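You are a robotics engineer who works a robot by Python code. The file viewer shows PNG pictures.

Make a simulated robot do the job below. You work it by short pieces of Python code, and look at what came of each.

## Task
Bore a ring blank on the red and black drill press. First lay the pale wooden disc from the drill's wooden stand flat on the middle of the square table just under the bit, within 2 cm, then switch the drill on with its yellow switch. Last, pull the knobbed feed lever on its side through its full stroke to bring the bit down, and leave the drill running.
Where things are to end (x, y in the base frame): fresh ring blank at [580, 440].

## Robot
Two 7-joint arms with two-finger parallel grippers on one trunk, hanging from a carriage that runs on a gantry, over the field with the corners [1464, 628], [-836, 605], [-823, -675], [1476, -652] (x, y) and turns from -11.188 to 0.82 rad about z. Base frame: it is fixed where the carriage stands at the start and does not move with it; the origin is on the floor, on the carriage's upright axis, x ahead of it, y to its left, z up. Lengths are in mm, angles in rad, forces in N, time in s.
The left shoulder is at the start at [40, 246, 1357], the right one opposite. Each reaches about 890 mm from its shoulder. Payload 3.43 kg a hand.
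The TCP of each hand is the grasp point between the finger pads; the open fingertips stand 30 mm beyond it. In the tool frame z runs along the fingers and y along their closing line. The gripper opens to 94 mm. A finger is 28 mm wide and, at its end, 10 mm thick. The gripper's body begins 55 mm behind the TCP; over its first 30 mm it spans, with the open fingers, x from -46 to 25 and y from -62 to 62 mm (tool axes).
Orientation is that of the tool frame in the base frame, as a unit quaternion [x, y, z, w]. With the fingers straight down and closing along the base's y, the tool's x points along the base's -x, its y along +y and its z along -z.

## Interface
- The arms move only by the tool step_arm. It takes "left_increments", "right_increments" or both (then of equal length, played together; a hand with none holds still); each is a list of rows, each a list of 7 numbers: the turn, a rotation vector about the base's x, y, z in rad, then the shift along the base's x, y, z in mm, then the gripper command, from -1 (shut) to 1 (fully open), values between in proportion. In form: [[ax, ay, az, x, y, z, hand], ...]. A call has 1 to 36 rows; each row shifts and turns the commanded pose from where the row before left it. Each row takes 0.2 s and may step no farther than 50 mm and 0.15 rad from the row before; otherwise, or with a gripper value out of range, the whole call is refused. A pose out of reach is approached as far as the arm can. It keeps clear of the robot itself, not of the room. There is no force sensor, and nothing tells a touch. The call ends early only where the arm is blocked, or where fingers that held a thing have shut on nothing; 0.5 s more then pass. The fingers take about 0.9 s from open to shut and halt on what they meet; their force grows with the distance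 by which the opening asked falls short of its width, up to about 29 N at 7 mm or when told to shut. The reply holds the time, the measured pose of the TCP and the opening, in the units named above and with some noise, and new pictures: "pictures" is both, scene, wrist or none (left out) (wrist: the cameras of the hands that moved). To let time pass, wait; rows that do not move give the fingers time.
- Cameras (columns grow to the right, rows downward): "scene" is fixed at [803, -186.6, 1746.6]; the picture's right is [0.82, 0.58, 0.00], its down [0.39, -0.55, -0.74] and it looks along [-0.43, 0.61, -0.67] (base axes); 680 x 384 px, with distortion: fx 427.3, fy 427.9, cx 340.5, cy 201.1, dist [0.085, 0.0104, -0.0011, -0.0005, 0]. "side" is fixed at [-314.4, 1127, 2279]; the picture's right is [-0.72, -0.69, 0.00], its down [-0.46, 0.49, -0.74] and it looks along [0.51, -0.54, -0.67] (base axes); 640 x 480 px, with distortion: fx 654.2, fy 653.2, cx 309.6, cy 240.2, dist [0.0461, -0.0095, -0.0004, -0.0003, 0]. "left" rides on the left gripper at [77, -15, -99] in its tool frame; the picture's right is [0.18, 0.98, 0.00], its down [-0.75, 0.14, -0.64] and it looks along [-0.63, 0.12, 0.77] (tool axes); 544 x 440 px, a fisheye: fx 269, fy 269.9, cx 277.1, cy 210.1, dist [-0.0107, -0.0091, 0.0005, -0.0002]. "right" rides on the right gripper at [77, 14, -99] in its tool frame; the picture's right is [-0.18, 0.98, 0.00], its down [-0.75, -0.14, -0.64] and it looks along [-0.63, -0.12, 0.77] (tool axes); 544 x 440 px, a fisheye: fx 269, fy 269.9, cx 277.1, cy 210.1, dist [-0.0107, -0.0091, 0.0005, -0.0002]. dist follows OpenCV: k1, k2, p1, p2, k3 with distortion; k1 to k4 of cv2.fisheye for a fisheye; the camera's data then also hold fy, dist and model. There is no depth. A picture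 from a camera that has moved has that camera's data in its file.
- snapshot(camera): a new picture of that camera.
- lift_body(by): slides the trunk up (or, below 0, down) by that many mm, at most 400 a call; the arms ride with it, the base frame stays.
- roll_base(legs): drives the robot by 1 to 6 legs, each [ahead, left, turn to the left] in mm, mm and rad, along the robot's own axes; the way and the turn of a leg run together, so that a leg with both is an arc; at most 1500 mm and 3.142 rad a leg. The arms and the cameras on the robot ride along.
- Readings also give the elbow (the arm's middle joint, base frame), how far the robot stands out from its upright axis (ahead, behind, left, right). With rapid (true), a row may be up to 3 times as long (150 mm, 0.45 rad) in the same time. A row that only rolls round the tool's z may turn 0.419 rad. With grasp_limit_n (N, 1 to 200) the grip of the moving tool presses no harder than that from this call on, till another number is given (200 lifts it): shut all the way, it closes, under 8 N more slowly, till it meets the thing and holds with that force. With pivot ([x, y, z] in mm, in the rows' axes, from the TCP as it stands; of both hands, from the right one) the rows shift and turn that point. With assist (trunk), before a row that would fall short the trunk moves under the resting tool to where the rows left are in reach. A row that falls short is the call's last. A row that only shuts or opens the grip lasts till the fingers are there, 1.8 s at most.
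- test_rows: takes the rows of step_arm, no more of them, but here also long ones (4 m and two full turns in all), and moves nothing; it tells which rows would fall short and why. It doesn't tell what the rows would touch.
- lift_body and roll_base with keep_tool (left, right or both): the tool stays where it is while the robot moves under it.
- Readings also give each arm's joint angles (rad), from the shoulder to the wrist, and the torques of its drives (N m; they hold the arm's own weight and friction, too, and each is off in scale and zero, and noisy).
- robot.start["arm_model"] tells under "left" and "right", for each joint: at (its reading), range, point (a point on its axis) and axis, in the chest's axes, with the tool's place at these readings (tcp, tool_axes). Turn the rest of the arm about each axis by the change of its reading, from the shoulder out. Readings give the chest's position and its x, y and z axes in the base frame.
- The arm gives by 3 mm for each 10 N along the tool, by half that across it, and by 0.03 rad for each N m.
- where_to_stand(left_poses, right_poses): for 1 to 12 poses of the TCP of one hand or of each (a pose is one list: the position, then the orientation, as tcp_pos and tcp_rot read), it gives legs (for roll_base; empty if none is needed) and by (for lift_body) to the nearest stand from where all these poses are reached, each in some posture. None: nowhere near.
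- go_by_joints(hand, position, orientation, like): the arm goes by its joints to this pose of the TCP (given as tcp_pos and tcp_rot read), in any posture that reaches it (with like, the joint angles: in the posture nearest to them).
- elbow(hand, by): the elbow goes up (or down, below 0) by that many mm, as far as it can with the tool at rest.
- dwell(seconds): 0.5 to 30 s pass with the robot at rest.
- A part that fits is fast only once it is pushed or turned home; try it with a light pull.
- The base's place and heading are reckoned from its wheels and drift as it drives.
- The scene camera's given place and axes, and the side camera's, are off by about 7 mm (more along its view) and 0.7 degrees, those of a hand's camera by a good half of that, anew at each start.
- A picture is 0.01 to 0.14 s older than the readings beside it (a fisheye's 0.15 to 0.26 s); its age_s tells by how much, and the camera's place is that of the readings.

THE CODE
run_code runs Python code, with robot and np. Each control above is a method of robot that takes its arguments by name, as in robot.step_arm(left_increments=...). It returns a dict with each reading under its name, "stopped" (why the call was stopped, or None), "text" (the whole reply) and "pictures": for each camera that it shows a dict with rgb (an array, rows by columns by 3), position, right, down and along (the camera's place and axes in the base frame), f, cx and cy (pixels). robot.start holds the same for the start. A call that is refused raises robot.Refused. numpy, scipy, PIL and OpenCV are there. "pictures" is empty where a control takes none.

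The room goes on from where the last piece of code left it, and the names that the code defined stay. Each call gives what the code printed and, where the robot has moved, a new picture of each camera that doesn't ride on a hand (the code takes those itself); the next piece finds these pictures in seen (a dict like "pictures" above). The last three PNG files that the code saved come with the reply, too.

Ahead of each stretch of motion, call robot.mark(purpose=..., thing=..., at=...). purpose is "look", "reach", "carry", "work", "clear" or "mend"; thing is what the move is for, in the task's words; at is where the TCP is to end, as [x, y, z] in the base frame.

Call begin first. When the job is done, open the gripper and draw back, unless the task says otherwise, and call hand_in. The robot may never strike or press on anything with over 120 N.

Request:
begin()

```text
The code runs in /workdir/runs/start0.
clock: 0.0
left_tcp_pos: [314.6, 423.8, 1000.2]
left_tcp_rot: [0.0, 1.0, 0.0, 0.0]
left_width: 93.8
left_joint angles: [-0.649, 1.813, 0.183, 2.178, -1.066, -0.103, 2.253]
left_joint torques: [9.57, 12.16, 7.29, 0.71, -0.08, -0.07, 0.08]
left_elbow: [116.1, 574.3, 1406.9]
right_tcp_pos: [497.7, 30.5, 1463.9]
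right_tcp_rot: [0.001, 1.0, 0.001, 0.0]
right_width: 94.0
right_joint angles: [2.349, -0.124, -2.393, 0.808, 1.428, 2.011, -1.086]
right_joint torques: [21.05, 5.23, 5.41, -6.16, 0.17, -0.25, 0.02]
right_elbow: [295.3, -184.0, 1572.9]
trunk travel left (down, up): [-590.0, 191.0]
robot x, y, heading: [-2.1, -5.0, -0.0]
stands out: [588.0, 94.0, 653.0, 310.0]
chest position: [-0.2, -0.5, 1356.0]
chest axes: [[1.0, 0.0, 0.0], [0.0, 1.0, 0.0], [0.0, 0.0, 1.0]]
at 0 s; pictures: scene, side
```

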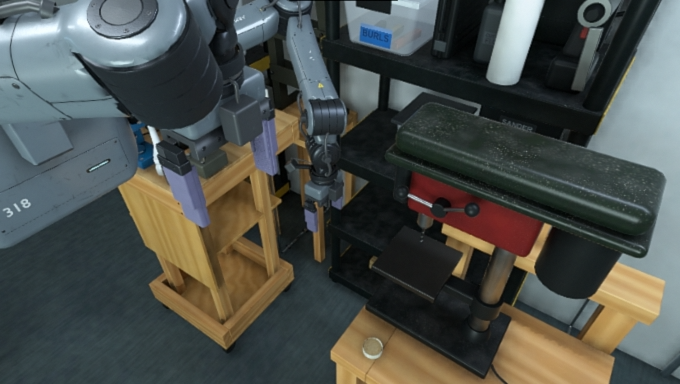

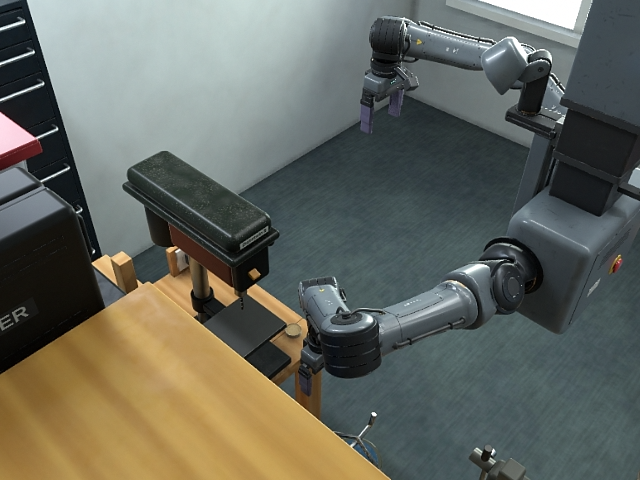

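```python
import cv2, json
from PIL import Image
print(robot.start.keys())
print(json.dumps(robot.start['arm_model'], default=str)[:3000])
P={}
for c in ['scene','side','left','right']:
    r=robot.snapshot(camera=c)
    P[c]=r['pictures'][c]
    print(c,{k:v for k,v in P[c].items() if k!='rgb'})
def crop(p,x0,y0,x1,y1,s,name):
    im=Image.fromarray(p['rgb'][y0:y1,x0:x1]).resize((int((x1-x0)*s),int((y1-y0)*s)),Image.BICUBIC)
    im.save(name)
crop(P['scene'],320,130,560,384,4,'a.png')
crop(P['side'],160,200,340,400,5,'b.png')
crop(P['left'],0,0,544,440,2,'c.png')
```

```text
dict_keys(['stopped', 'text', 'clock', 'left_tcp_pos', 'left_tcp_rot', 'left_width', 'left_joint angles', 'left_joint torques', 'left_elbow', 'right_tcp_pos', 'right_tcp_rot', 'right_width', 'right_joint angles', 'right_joint torques', 'right_elbow', 'trunk travel left (down, up)', 'robot x, y, heading', 'stands out', 'chest position', 'chest axes', 'pictures', 'arm_model'])
{"left": {"at": [-0.64996, 1.81305, 0.18413, 2.17782, -1.06552, -0.1028, 2.25322], "range": [[-1.15192, 2.96706], [-0.40143, 2.56563], [-2.56563, 2.56563], [0.03491, 2.51327], [-1.46608, 1.46608], [-2.00713, 2.00713], [-3.00197, 3.00197]], "point": [[40.0, 173.2, 0.0], [40.0, 246.2, 0.0], [54.7, 344.9, 19.4], [117.0, 573.7, 50.5], [320.1, 430.9, -88.9], [315.1, 424.7, -166.6], [315.2, 424.8, -221.6]], "axis": [[0.0, -1.0, 0.0], [0.7962, 0.0, -0.6051], [-0.1451, -0.9708, -0.1909], [-0.4318, 0.2358, -0.8706], [-0.627, -0.7724, 0.1018], [-0.7764, 0.6302, -0.0002], [-0.0007, -0.0005, 1.0]], "slides": [false, false, false, false, false, false, false], "tcp": [315.3, 424.9, -356.6], "tool_axes": [[-1.0, -0.0005, -0.0007], [-0.0005, 1.0, 0.0005], [0.0007, 0.0005, -1.0]]}, "right": {"at": [2.34886, -0.12462, -2.39232, 0.80756, 1.42785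, 2.00992, -1.08629], "range": [[-1.15192, 2.96706], [-0.40143, 2.56563], [-2.56563, 2.56563], [0.03491, 2.51327], [-1.46608, 1.46608], [-2.00713, 2.00713], [-3.00197, 3.00197]], "point": [[40.0, -173.2, 0.0], [40.0, -246.2, 0.0], [111.8, -233.5, 70.8], [293.6, -182.9, 217.8], [530.9, -32.2, 263.5], [498.0, 30.4, 296.8], [498.0, 30.5, 241.8]], "axis": [[0.0, -1.0, 0.0], [0.7019, 0.0, -0.7123], [0.7068, 0.1243, 0.6964], [-0.5429, 0.7265, 0.4212], [0.1972, -0.3773, 0.9049], [-0.8853, -0.4649, -0.001], [0.0006, 0.001, -1.0]], "slides": [false, false, false, false, false, false, false], "tcp": [498.1, 30.6, 106.8], "tool_axes": [[-1.0, 0.001, -0.0006], [0.001, 1.0, 0.001], [0.0006, 0.001, -1.0]]}}
scene {'position': array([ 803. , -186.6, 1746.6]), 'right': array([0.817 , 0.5767, 0.    ]), 'down': array([ 0.3862, -0.5471, -0.7426]), 'along': array([-0.4283,  0.6067, -0.6697]), 'f': 427.3, 'cx': 340.5, 'cy': 201.1, 'fy': 427.9, 'dist': array([ 0.085 ,  0.0104, -0.0011, -0.0005,  0.    ]), 'model': 'radial', 'age_s': 0.063}
side {'position': array([-314.4, 1127. , 2279. ]), 'right': array([-0.7238, -0.69  ,  0.    ]), 'down': array([-0.4646,  0.4874, -0.7393]), 'along': array([ 0.5101, -0.5351, -0.6734]), 'f': 654.2, 'cx': 309.6, 'cy': 240.2, 'fy': 653.2, 'dist': array([ 0.0461, -0.0095, -0.0004, -0.0003,  0.    ]), 'model': 'radial', 'age_s': 0.086}
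left {'position': array([ 238.3,  409.9, 1099.9]), 'right': array([-1.852e-01,  9.827e-01, -4.000e-04]), 'down': array([0.7534, 0.1423, 0.642 ]), 'along': array([ 0.6309,  0.1186, -0.7667]), 'f': 269.0, 'cx': 277.1, 'cy': 210.1, 'fy': 269.9, 'dist': array([-0.0107, -0.0091,  0.0005, -0.0002]), 'model': 'fisheye', 'age_s': 0.167}
right {'position': array([ 421.2,   45.6, 1562.2]), 'right': array([1.844e-01, 9.828e-01, 6.000e-04]), 'down': array([ 0.7524, -0.1415,  0.6433]), 'along': array([ 0.6324, -0.1183, -0.7656]), 'f': 269.0, 'cx': 277.1, 'cy': 210.1, 'fy': 269.9, 'dist': array([-0.0107, -0.0091,  0.0005, -0.0002]), 'model': 'fisheye', 'age_s': 0.259}
at 0 s; pictures: a.png, b.png, c.png
```

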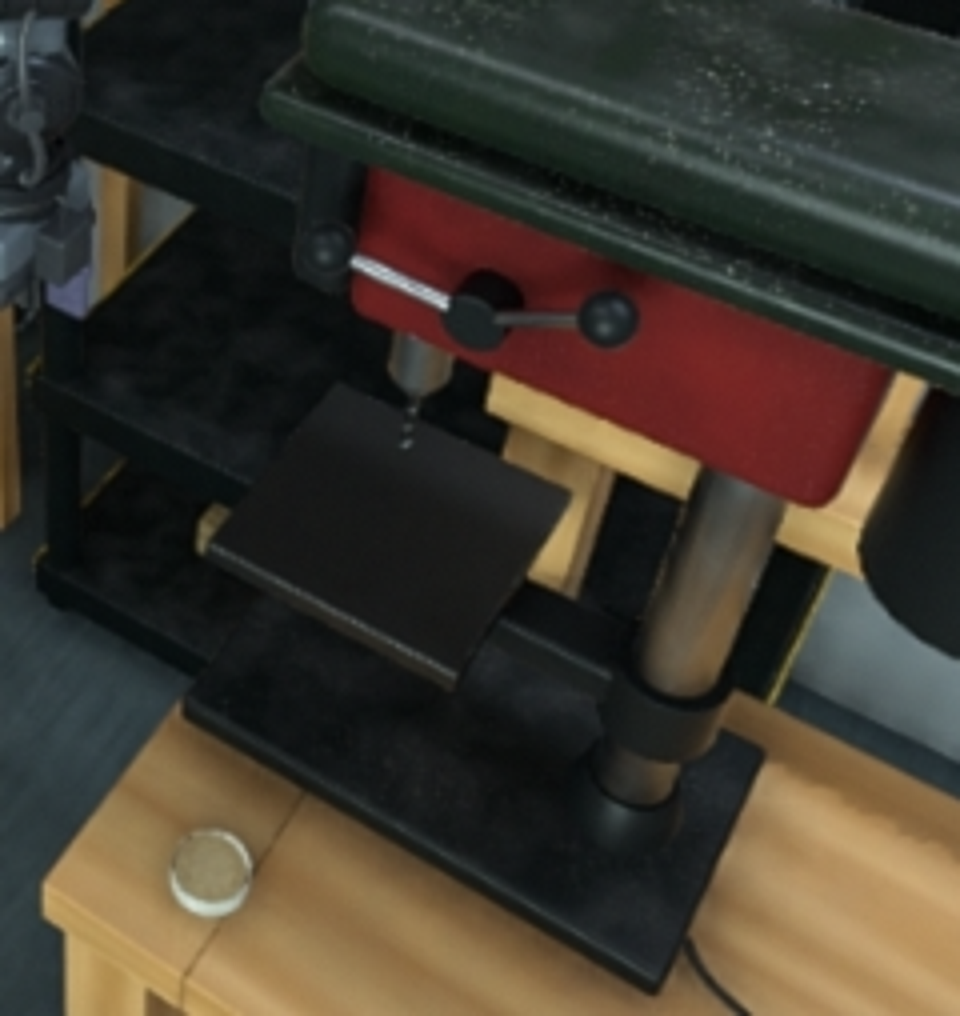

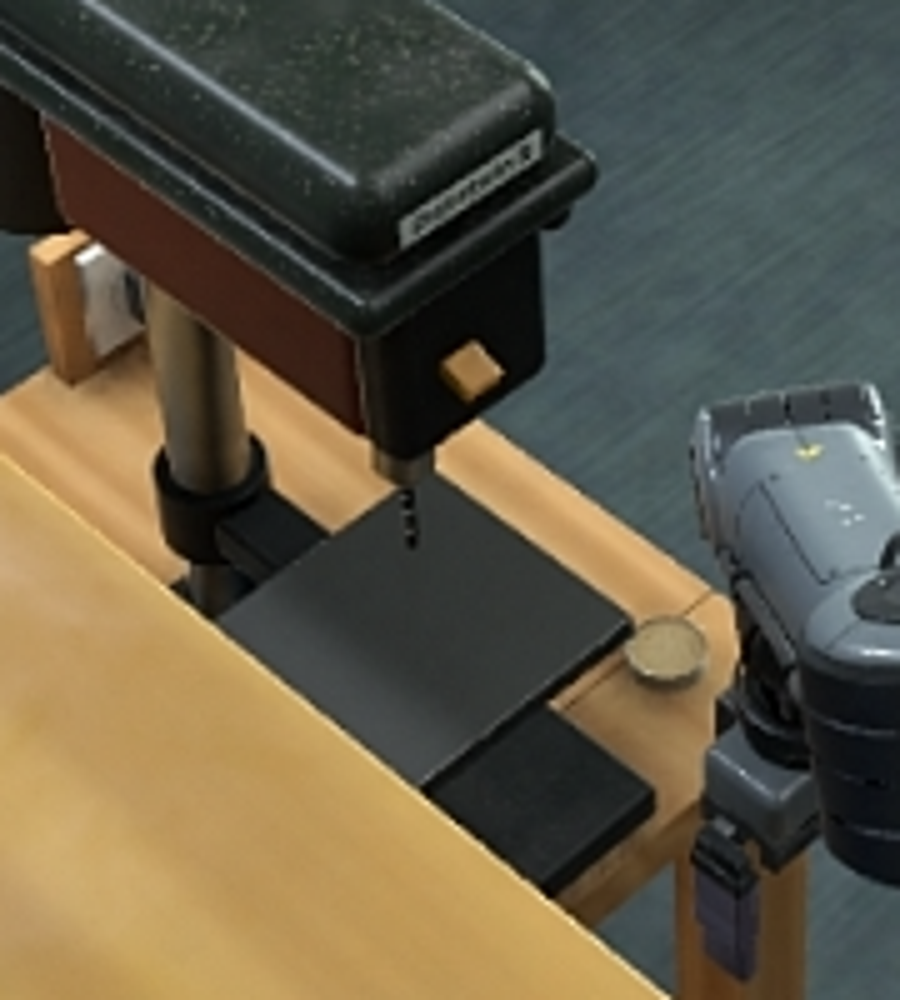

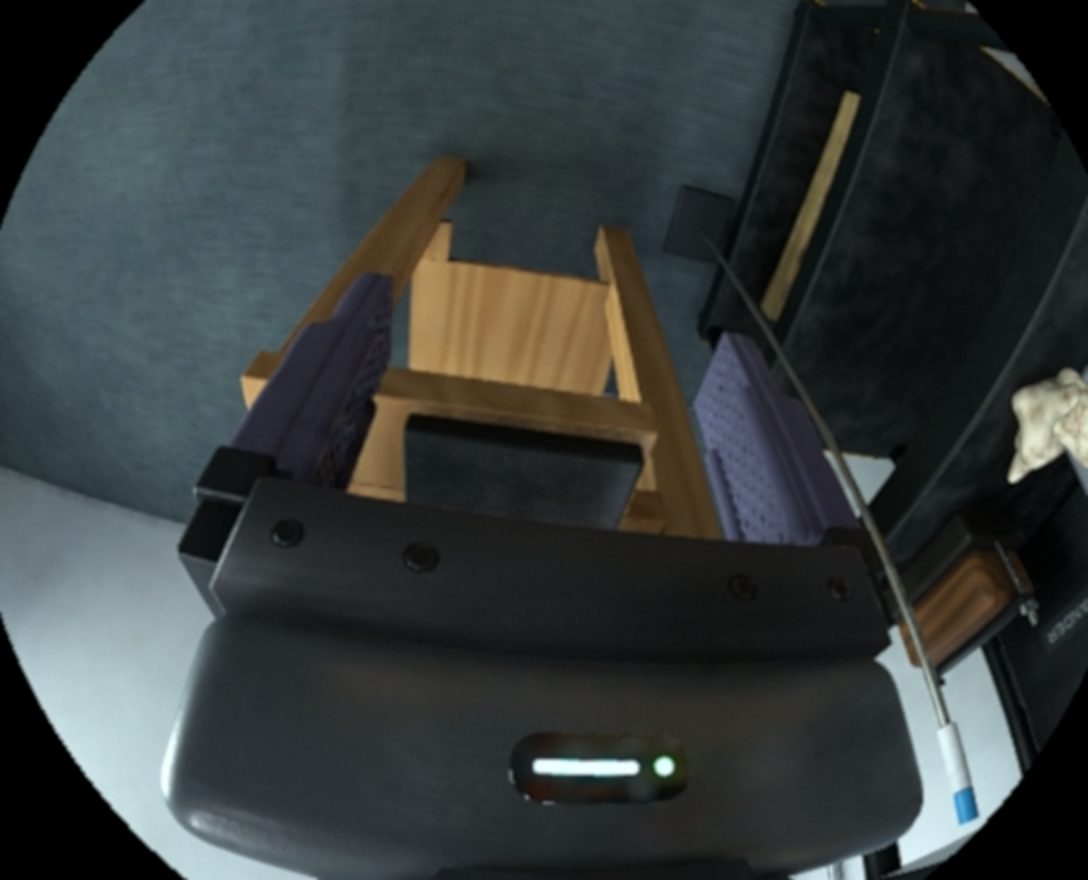

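```python
from scipy.spatial.transform import Rotation as R
np.set_printoptions(precision=3,suppress=True,linewidth=160)
def Kof(p): return np.array([[p['f'],0,p['cx']],[0,p['fy'],p['cy']],[0,0,1.]])
def Rof(p): return np.array([p['right'],p['down'],p['along']])
def ray(p,u,v):
    pt=np.array([[[u,v]]],float)
    if p['model']=='fisheye': n=cv2.fisheye.undistortPoints(pt,Kof(p),np.array(p['dist']))[0,0]
    else: n=cv2.undistortPoints(pt,Kof(p),np.array(p['dist']))[0,0]
    d=Rof(p).T@np.array([n[0],n[1],1]); return np.array(p['position'],float),d/np.linalg.norm(d)
def proj(p,X):
    X=np.atleast_2d(np.array(X,float)); c=(X-p['position'])@Rof(p).T
    if p['model']=='fisheye':
        r=np.hypot(c[:,0],c[:,1]); th=np.arctan2(r,c[:,2]); k=p['dist']
        td=th*(1+k[0]*th**2+k[1]*th**4+k[2]*th**6+k[3]*th**8)
        return np.c_[p['f']*td*c[:,0]/r+p['cx'],p['fy']*td*c[:,1]/r+p['cy']]
    return cv2.projectPoints(c.reshape(-1,1,3),np.zeros(3),np.zeros(3),Kof(p),np.array(p['dist']))[0].reshape(-1,2)
def tri(*obs):
    A=np.zeros((3,3));b=np.zeros(3);rs=[ray(*o) for o in obs]
    for o,d in rs:
        M=np.eye(3)-np.outer(d,d);A+=M;b+=M@o
    X=np.linalg.solve(A,b)
    return X,[round(float(np.linalg.norm(np.cross(X-o,d))),1) for o,d in rs]
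def onz(p,u,v,z):
    o,d=ray(p,u,v); return o+d*(z-o[2])/d[2]
S=P['scene'];D=P['side']
def s4(x,y): return (S,320+(x+.5)/4-.5,130+(y+.5)/4-.5)
def d5(x,y): return (D,160+(x+.5)/5-.5,200+(y+.5)/5-.5)
print('disc',tri(s4(211,865),d5(666,648)))
print('bit',tri(s4(405,447),d5(412,548)))
print('table corner front -y',tri(s4(210,546),d5(633,622)))
print('table corner front +y',tri(s4(338,382),d5(420,787)))
print('table corner back -y',tri(s4(453,680),d5(424,472)))
print('base corner front -y',tri(s4(184,703),d5(655,792)))
print('stand corner',tri(s4(44,885),d5(735,605)))
print('lid corner',tri(s4(262,100),d5(597,170)))
print('knob front',tri(s4(326,250),d5(555,212)))
crop(P['right'],0,0,544,440,2,'c.png')
crop(P['scene'],385,165,505,255,8,'a.png')
crop(P['side'],220,225,300,320,10,'b.png')
```

```text
disc (array([562.156, 280.103, 823.794]), [1.9, 1.9])
bit (array([ 572.509,  447.054, 1038.346]), [2.4, 2.4])
table corner front -y (array([496.157, 368.92 , 976.228]), [3.0, 3.0])
table corner front +y (array([493.989, 519.971, 983.456]), [4.3, 4.3])
table corner back -y (array([651.617, 369.914, 974.947]), [0.0, 0.0])
base corner front -y (array([491.755, 360.063, 829.068]), [2.2, 2.2])
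stand corner (array([519.486, 224.417, 846.185]), [27.8, 27.8])
lid corner (array([ 502.933,  373.975, 1289.939]), [2.6, 2.6])
knob front (array([ 546.947,  363.25 , 1229.64 ]), [3.9, 3.9])
at 0 s; pictures: c.png, a.png, b.png
```

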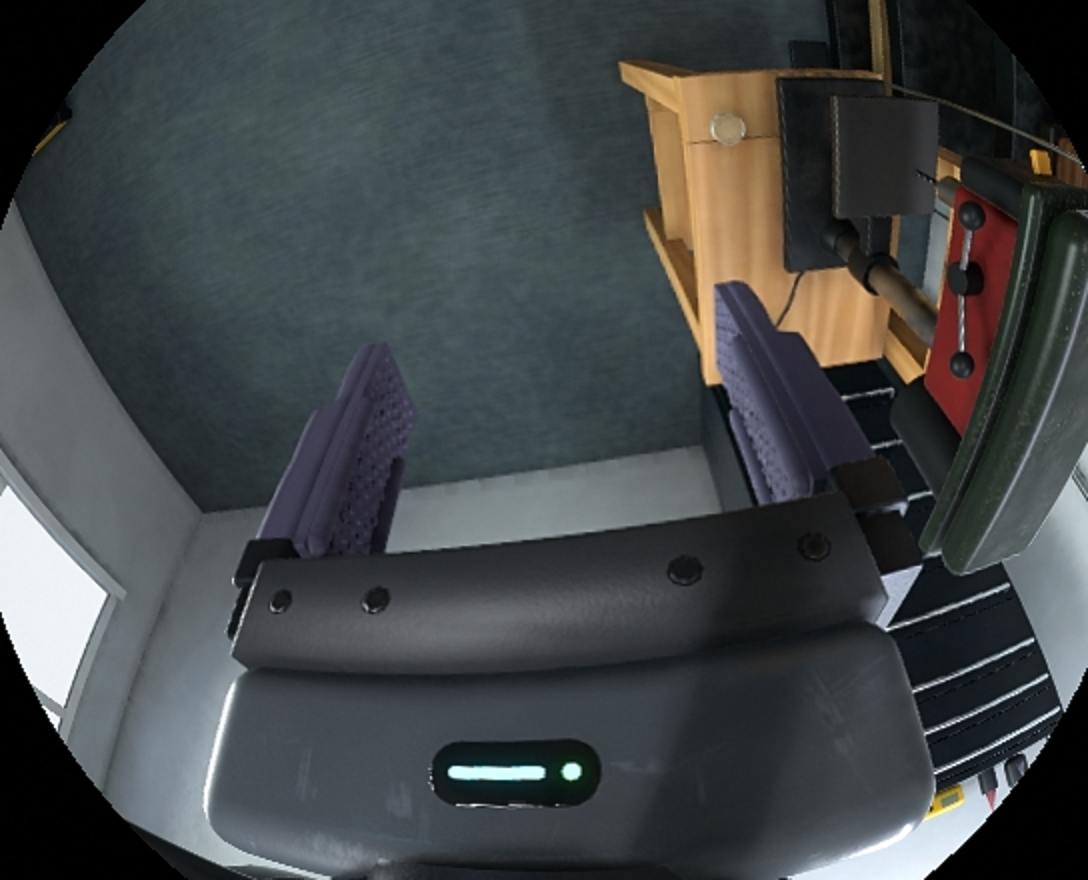

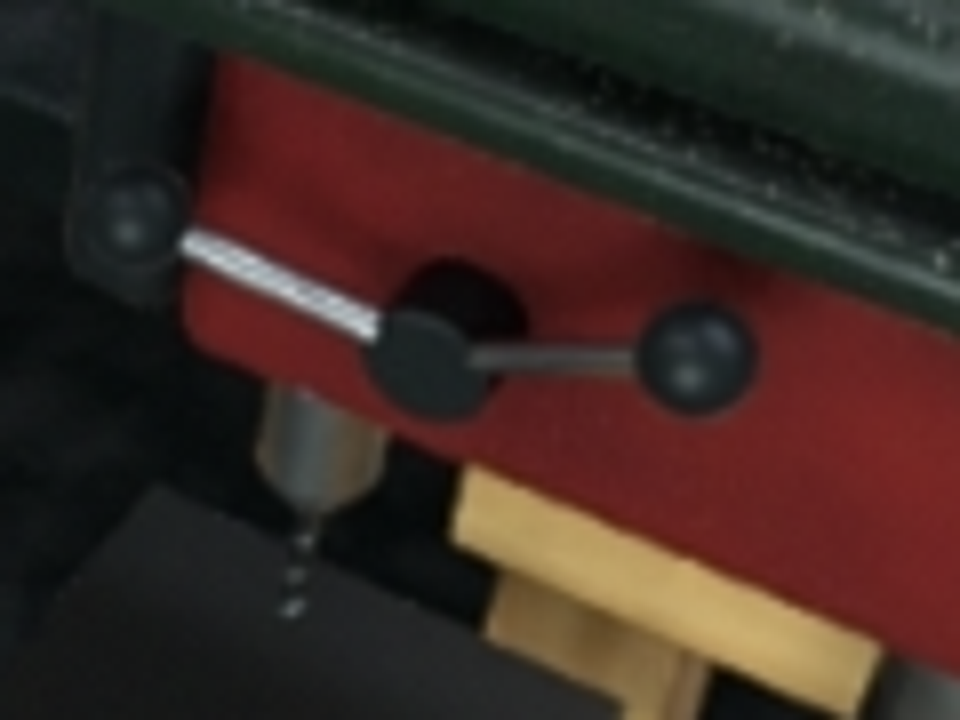

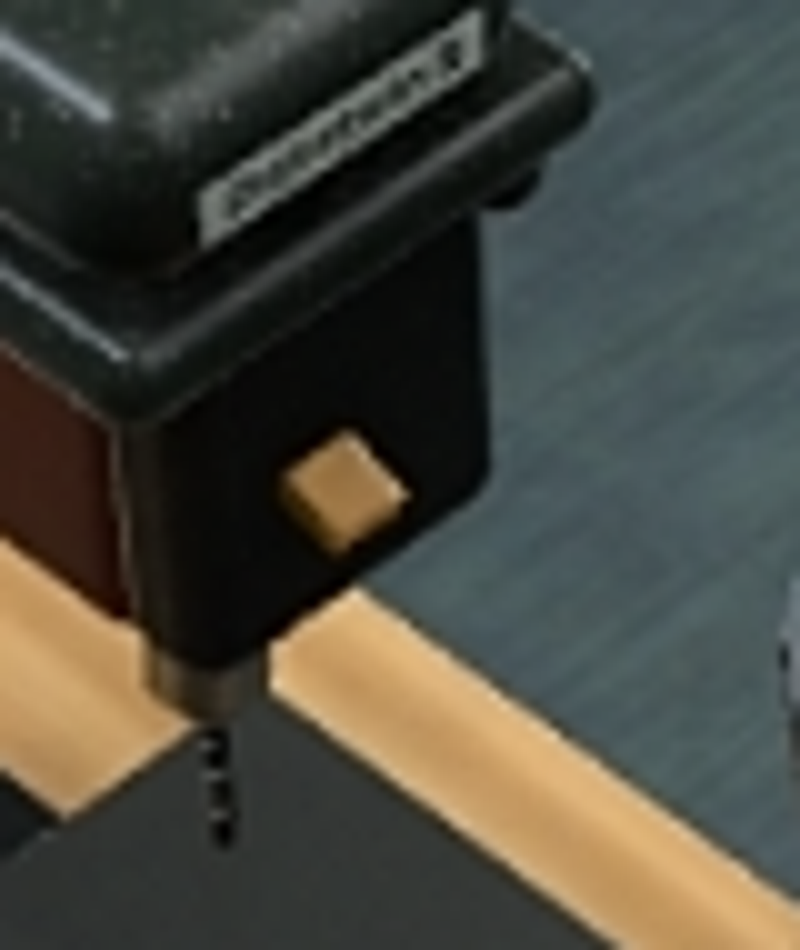

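```python
def snap(c,n=6):
    ps=[robot.snapshot(camera=c)['pictures'][c] for _ in range(n)]
    p=dict(ps[-1]); p['rgb']=np.mean([q['rgb'].astype(float) for q in ps],0).round().astype(np.uint8)
    p['position']=np.mean([q['position'] for q in ps],0)
    M=np.mean([Rof(q) for q in ps],0);u,_,vt=np.linalg.svd(M);M=u@vt
    p['right'],p['down'],p['along']=M
    return p
def crop(p,x0,y0,x1,y1,s,name,g=1.0,pts=None):
    a=p['rgb'][y0:y1,x0:x1]
    a=(255*(a/255.)**g).astype(np.uint8)
    a=cv2.resize(a,None,fx=s,fy=s,interpolation=cv2.INTER_CUBIC)
    if pts is not None:
        for u,v in proj(p,pts):
            cv2.circle(a,(int(round((u-x0+.5)*s-.5)),int(round((v-y0+.5)*s-.5))),2,(0,255,0),-1)
    Image.fromarray(a).save(name)
    return lambda x,y:(p,x0+(x+.5)/s-.5,y0+(y+.5)/s-.5)
S=snap('scene');D=snap('side');R0=snap('right');L0=snap('left')
r_=crop(R0,330,20,544,220,5,'a.png',0.7)
s_=crop(S,0,0,680,384,2,'b.png',0.7)
d_=crop(D,0,0,640,480,2,'c.png',0.7)
print(robot.snapshot(camera='scene')['text'])
```

```text
taken
at 0 s; pictures: a.png, b.png, c.png
```

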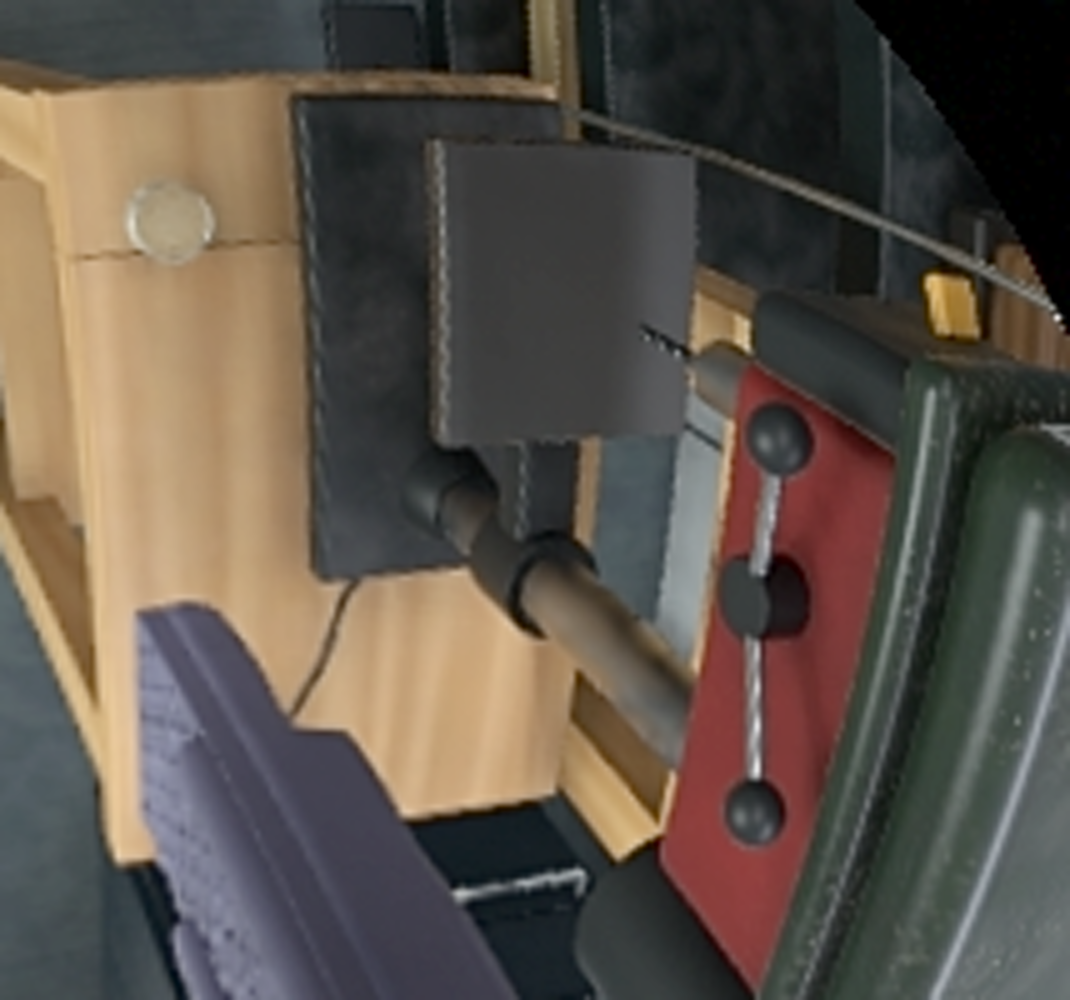

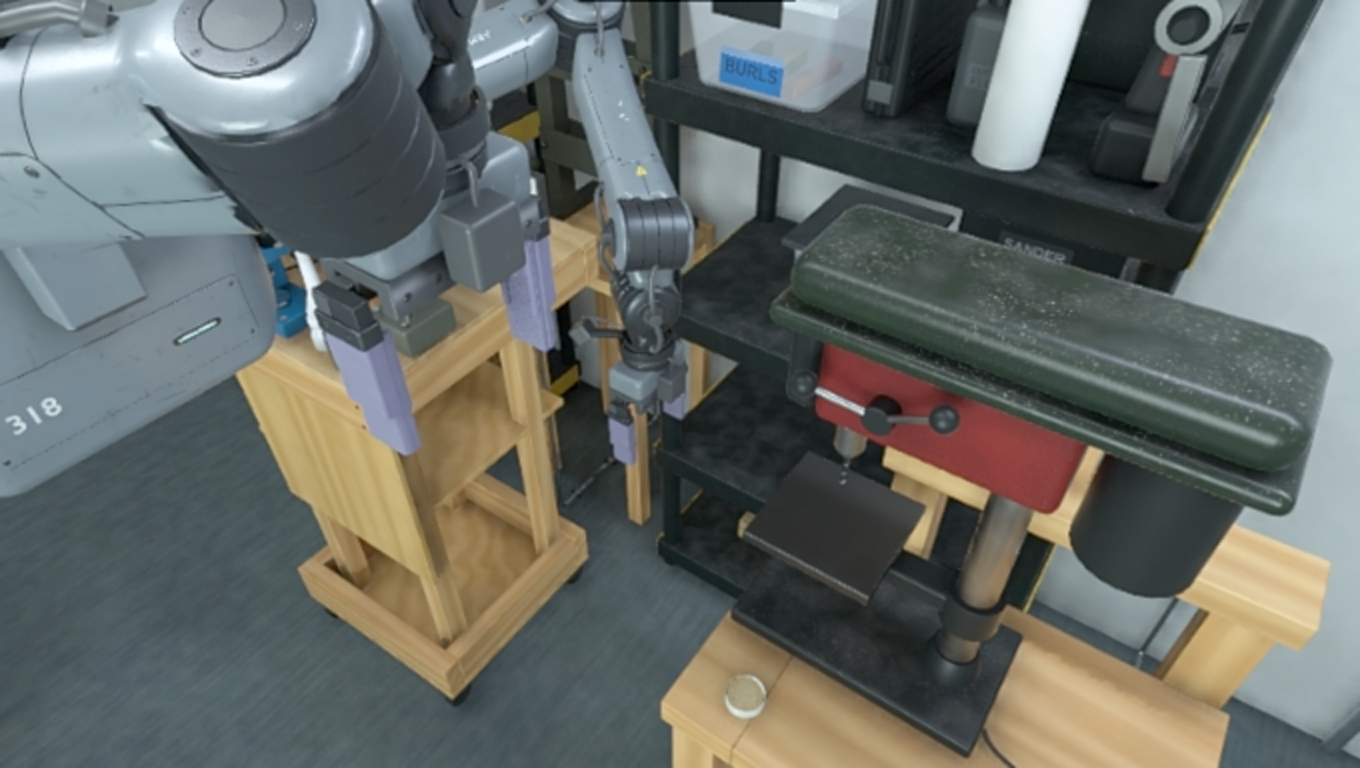

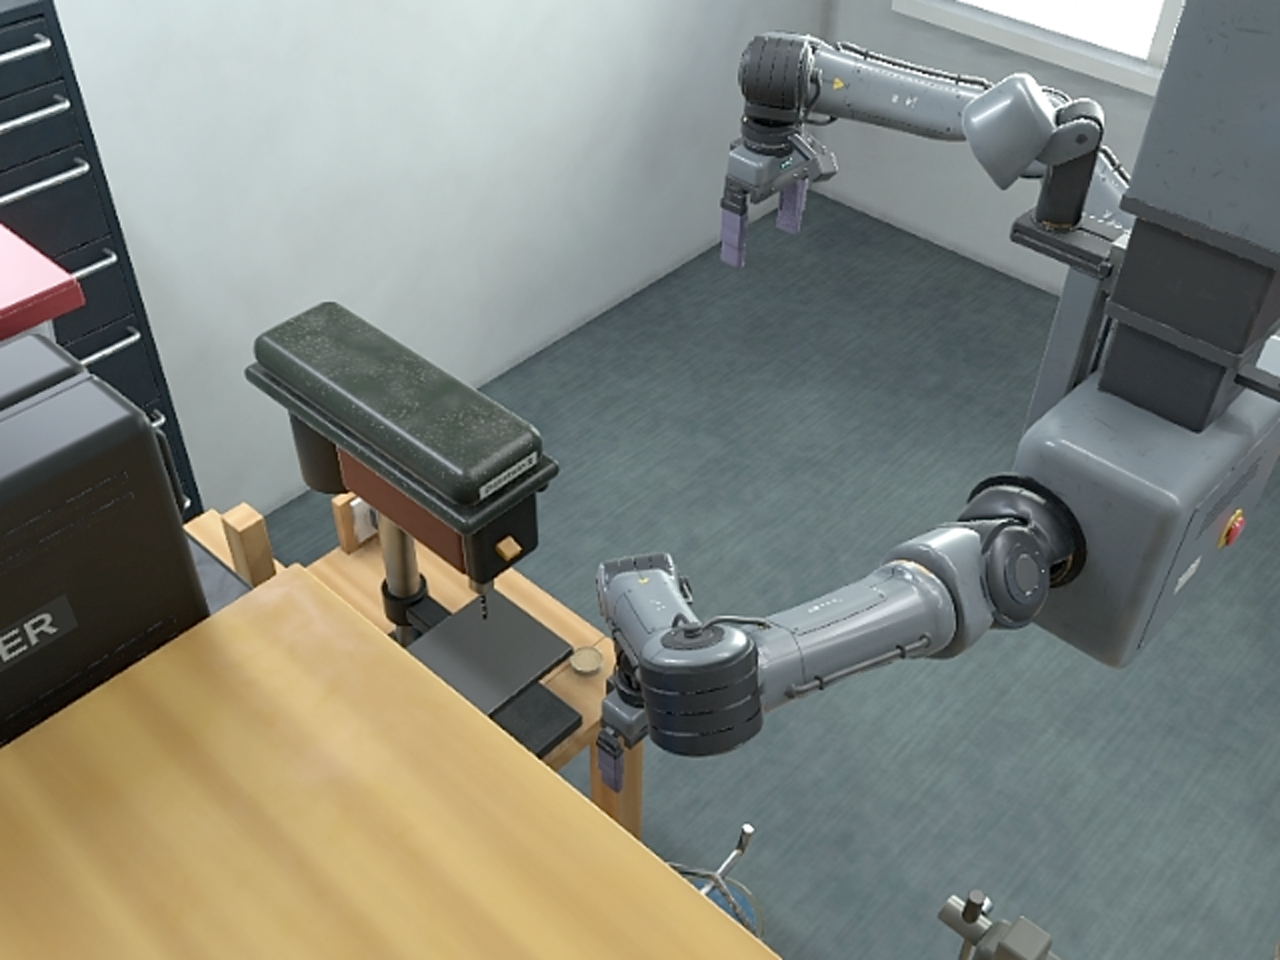

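```python
sA=crop(S,340,215,480,370,7,'a.png',0.6)
dA=crop(D,190,285,320,385,8,'b.png',0.6)
lA=crop(L0,100,40,544,440,3,'c.png',0.6)
s8=lambda x,y:(S,385+(x+.5)/8-.5,165+(y+.5)/8-.5)
d10=lambda x,y:(D,220+(x+.5)/10-.5,225+(y+.5)/10-.5)
print('disc',tri(s4(211,865),d5(666,648),r_(171,220)))
print('bit',tri(s4(405,447),d5(412,548),r_(642,327)))
print('t f-y',tri(s4(210,546),d5(633,622),r_(442,142)))
print('t f+y',tri(s4(338,382),d5(420,787),r_(695,155)))
print('t b-y',tri(s4(453,680),d5(424,472),r_(445,443)))
print('t b+y',tri(s4(571,492),r_(683,432)))
print('knob front',tri(s8(132,217),r_(779,438)))
print('knob back',tri(s8(696,357),r_(754,812)))
print('hub',tri(s8(425,367),r_(745,598)))
print('switch',tri(d10(345,487),r_(958,303)))
```

```text
disc (array([564.028, 273.213, 819.185]), [9.4, 2.7, 11.1])
bit (array([ 574.451,  442.14 , 1033.29 ]), [8.4, 1.0, 8.7])
t f-y (array([498.464, 363.766, 972.147]), [8.3, 2.1, 8.1])
t f+y (array([495.707, 515.356, 977.851]), [9.8, 1.9, 8.8])
t b-y (array([653.488, 365.323, 971.22 ]), [6.2, 2.6, 7.6])
t b+y (array([650.092, 515.188, 979.326]), [8.1, 8.1])
knob front (array([ 552.187,  354.497, 1233.646]), [6.0, 6.0])
knob back (array([ 680.233,  357.283, 1256.975]), [5.9, 5.9])
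hub (array([ 621.033,  369.069, 1212.909]), [6.1, 6.1])
switch (array([ 503.016,  451.747, 1216.785]), [1.3, 1.3])
at 0 s; pictures: a.png, b.png, c.png
```

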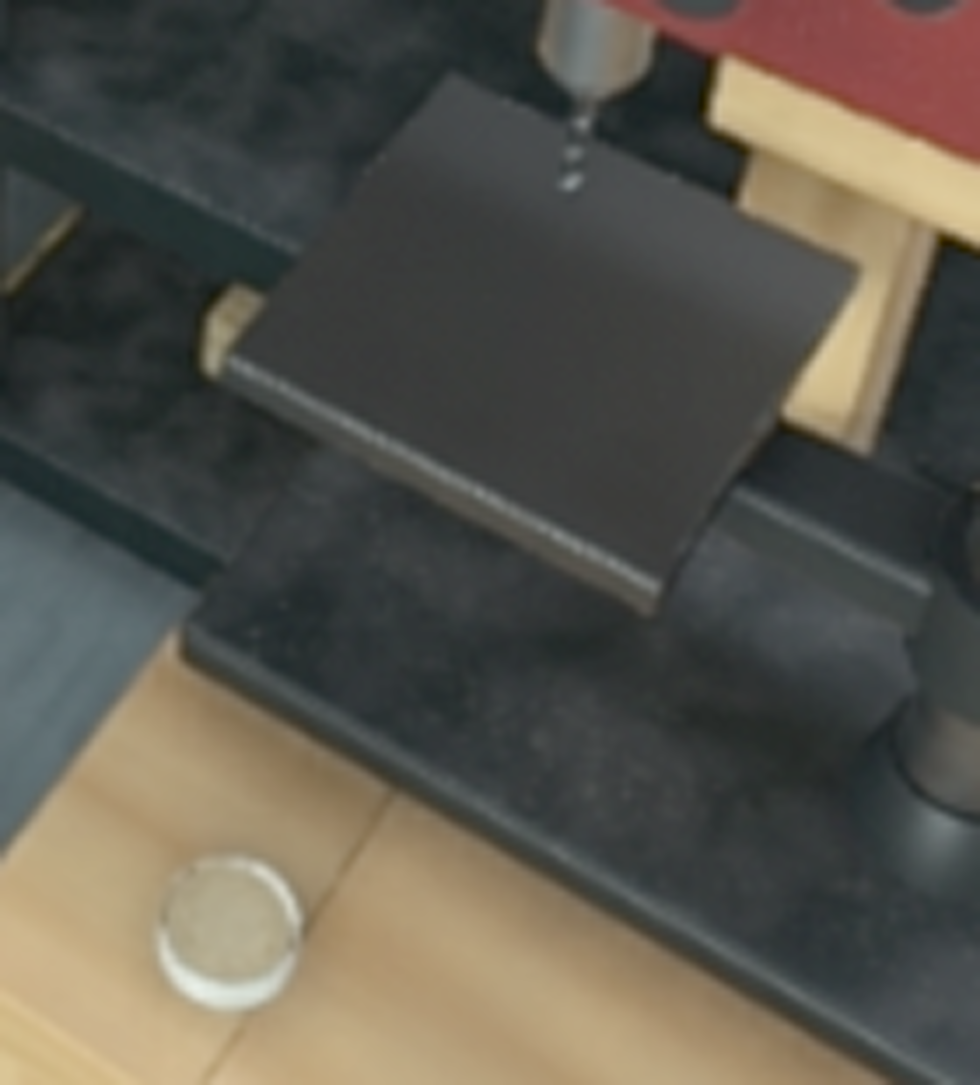

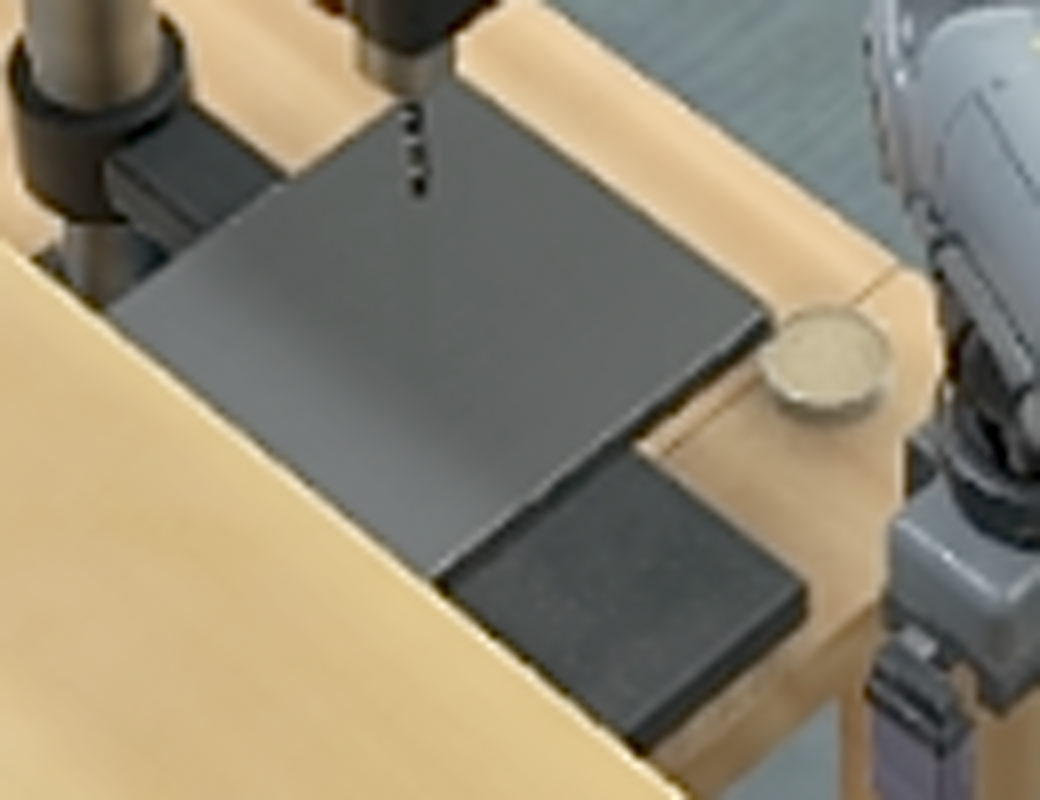

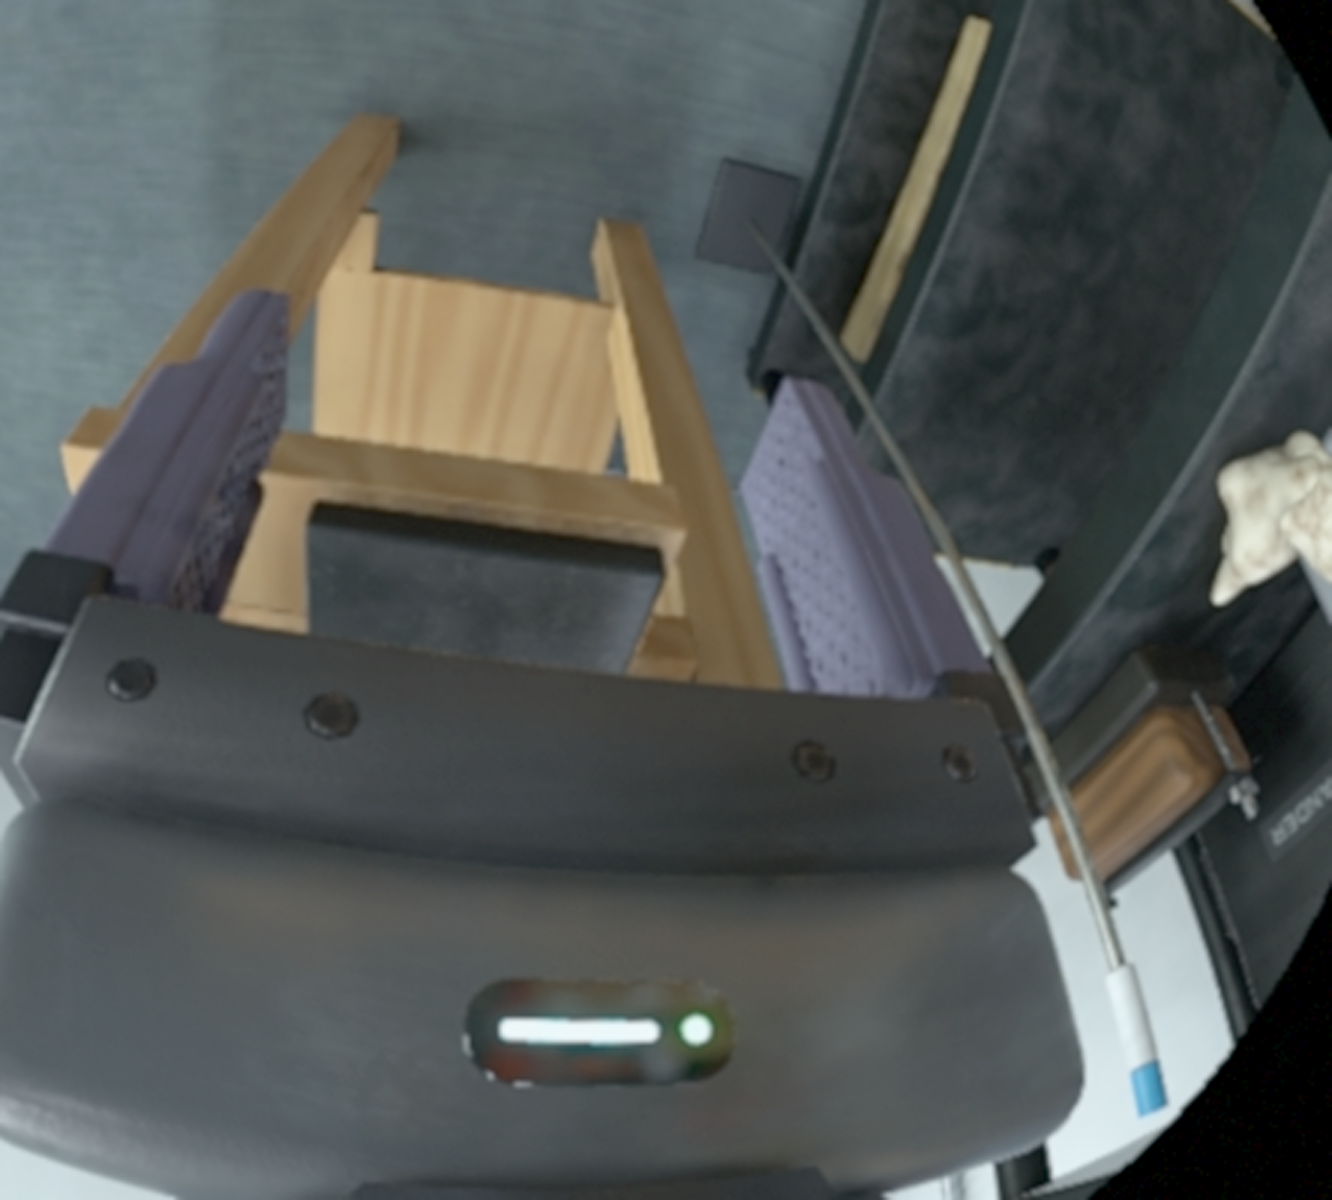

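```python
print('plate',onz(*lA(750,222),5))
def plane(a,b):
    o,d1=ray(*a);_,d2=ray(*b);n=np.cross(d1,d2);return o,n/np.linalg.norm(n)
oR,nR=plane(r_(585,117),r_(1040,305))
for q in [(750,222),(860,390),(950,550),(1060,800),(1122,968),(1152,1110)]:
    o,d=ray(*lA(*q)); t=(oR-o)@nR/(d@nR); print(q,o+t*d,t, proj(S,o+t*d),proj(D,o+t*d))
crop(L0,400,220,500,420,5,'a.png',0.6)
crop(S,300,60,460,300,4,'b.png',0.5)
```

```text
plate [548.976 786.998   5.   ]
(750, 222) [528.615 762.285  76.754] 1120.3950276092912 [[417.574 348.007]] [[196.965 572.051]]
(860, 390) [534.49  770.401 500.215] 759.8099026798336 [[433.956 285.03 ]] [[176.075 510.349]]
(950, 550) [537.455 774.642 711.601] 610.9882306723993 [[444.771 244.447]] [[162.917 471.97 ]]
(1060, 800) [539.755 775.037 922.604] 505.6023336101174 [[457.442 195.59 ]] [[148.855 425.846]]
(1122, 968) [ 542.228  782.611 1033.342] 485.5054675735814 [[467.016 163.948]] [[137.259 399.906]]
(1152, 1110) [ 542.543  779.071 1120.631] 478.83240195358354 [[473.484 137.543]] [[131.421 375.216]]
at 0 s; pictures: a.png, b.png
```

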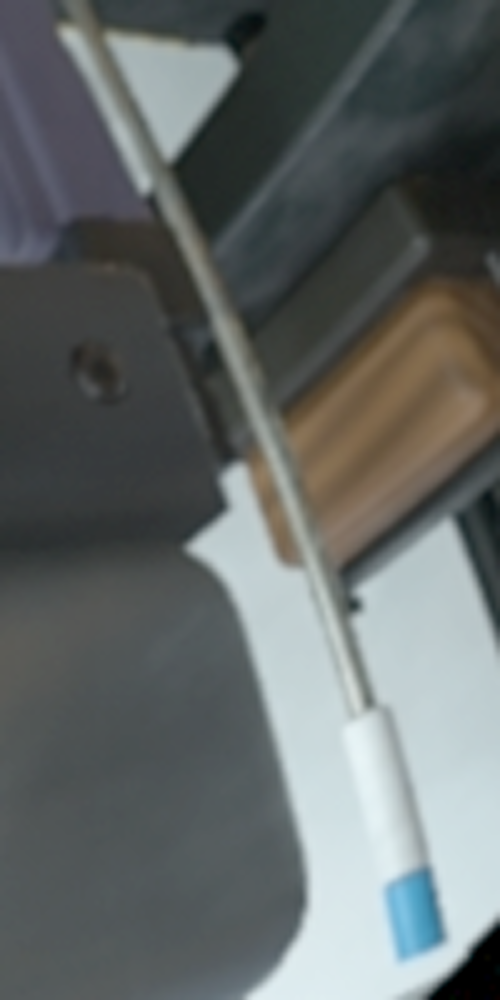

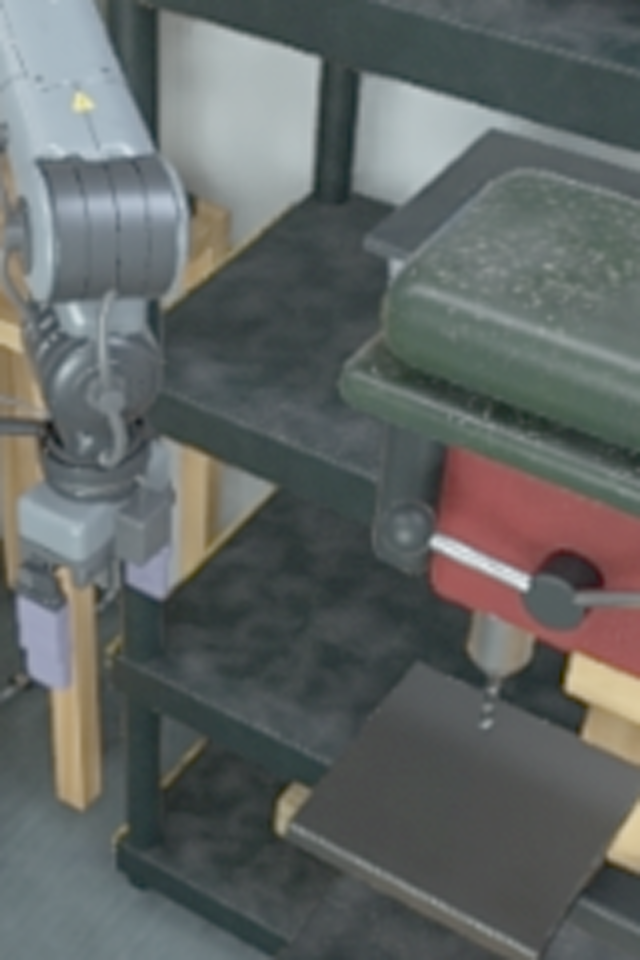

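```python
from scipy.optimize import least_squares
AM=robot.start['arm_model']
def fk(h,q,chest=np.array([0,0,1356.]),Rc=np.eye(3)):
    m=AM[h];Rm=np.eye(3);t=np.zeros(3);pts=[]
    for i in range(7):
        p=np.array(m['point'][i]);a=np.array(m['axis'][i]);a=a/np.linalg.norm(a)
        pts.append(Rm@p+t)
        Ri=R.from_rotvec(a*(q[i]-m['at'][i])).as_matrix()
        t=Rm@(p-Ri@p)+t;Rm=Rm@Ri
    return chest+Rc@(Rm@np.array(m['tcp'])+t),Rc@Rm@np.array(m['tool_axes']).T,chest+np.array(pts)@Rc.T
def ik(h,pos,Rt,q0,chest=np.array([0,0,1356.]),Rc=np.eye(3),w=0.5):
    rg=np.array(AM[h]['range'])
    def f(q):
        p,Rm,_=fk(h,q,chest,Rc)
        return np.r_[p-pos,200*R.from_matrix(Rm@Rt.T).as_rotvec(),w*(q-q0)]
    s=least_squares(f,np.clip(q0,rg[:,0]+.03,rg[:,1]-.03),bounds=(rg[:,0]+.02,rg[:,1]-.02))
    return s.x,np.linalg.norm(s.fun[:6])
def Rzy(z,y):
    z=np.array(z,float);z/=np.linalg.norm(z);y=np.array(y,float);y-=z*(y@z);y/=np.linalg.norm(y)
    return np.c_[np.cross(y,z),y,z]
def Rfront(th,yaw=0):
    th=np.radians(th);return R.from_euler('z',yaw,degrees=True).as_matrix()@Rzy([np.cos(th),0,-np.sin(th)],[0,1,0])
def row(p0,R0_,p1,R1,g): return list(R.from_matrix(R1@R0_.T).as_rotvec())+list(np.array(p1,float)-np.array(p0,float))+[g]
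st=robot.start
pL=np.array(st['left_tcp_pos']);RL=R.from_quat(st['left_tcp_rot']).as_matrix()
print('cart',onz(*s_(455,700),0),onz(*s_(578,580),0),'shelf',onz(*s_(665,562),0))
print('stand corner',tri(s4(44,885),r_(48,92)))
way=[(pL,RL),([460,273,890],Rfront(35)),([548,273,835],Rfront(35)),([450,300,930],Rfront(35)),([440,400,1025],Rfront(35)),([560,440,1010],Rfront(35)),([440,440,1060],Rfront(25)),([430,445,1180],Rfront(5)),([480,445,1180],Rfront(5)),([480,445,1230],Rfront(5))]
rows=[row(*a,*b,1) for a,b in zip(way,way[1:])]
print(robot.test_rows(left_increments=rows)['text'])
q=np.array(st['left_joint angles'])
for p,Rm in way:
    q,e=ik('left',np.array(p),Rm,q);print(p,q,round(e,2),fk('left',q)[2][3])
```

```text
cart [-159.692  321.953    0.   ] [-145.908  714.014    0.   ] shelf [ -2.12  881.777   0.   ]
stand corner (array([488.54 , 206.944, 824.579]), [8.3, 8.3])
left hand would fall short: row 1, 2, 3, 4 (row 1: joint 1 at its end (1 is at the shoulder); short by 95.0 mm and 0.384 rad; another posture of the arm reaches the last pose; with assist the robot looks for a place from which the rows are in reach)
[ 314.6  423.8 1000.2] [-0.647  1.813  0.184  2.182 -1.068 -0.102  2.257] 0.0 [ 116.809  573.714 1406.703]
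[460, 273, 890] [-0.188  0.75  -0.59   1.942  0.354 -0.657  0.664] 0.01 [  17.02   464.37  1095.978]
[548, 273, 835] [ 0.057  0.573 -0.613  1.551  0.206 -0.528  0.692] 0.0 [  82.372  414.578 1063.441]
[450, 300, 930] [-0.268  0.873 -0.482  2.072  0.277 -0.704  0.768] 0.0 [   6.119  496.524 1128.125]
[440, 400, 1025] [-0.246  1.631 -0.576  2.23   0.26  -0.62   1.469] 0.0 [  66.292  585.371 1352.905]
[560, 440, 1010] [ 0.174  1.252 -0.564  1.83  -0.214 -0.477  1.397] 0.0 [  87.168  562.603 1240.233]
[440, 440, 1060] [ 0.017  1.724 -0.963  2.204  0.586 -0.478  1.375] 0.0 [  57.436  584.912 1382.629]
[430, 445, 1180] [ 0.075  1.866 -1.108  2.334  1.065 -0.375  1.212] 0.0 [  48.53   578.474 1428.531]
[480, 445, 1180] [ 0.136  1.764 -0.967  2.23   0.844 -0.428  1.283] 0.0 [  52.25   583.625 1397.632]
[480, 445, 1230] [ 0.187  1.912 -0.929  2.301  0.766 -0.471  1.417] 0.0 [  41.726  573.845 1447.568]
at 0 s; pictures: scene, side
```

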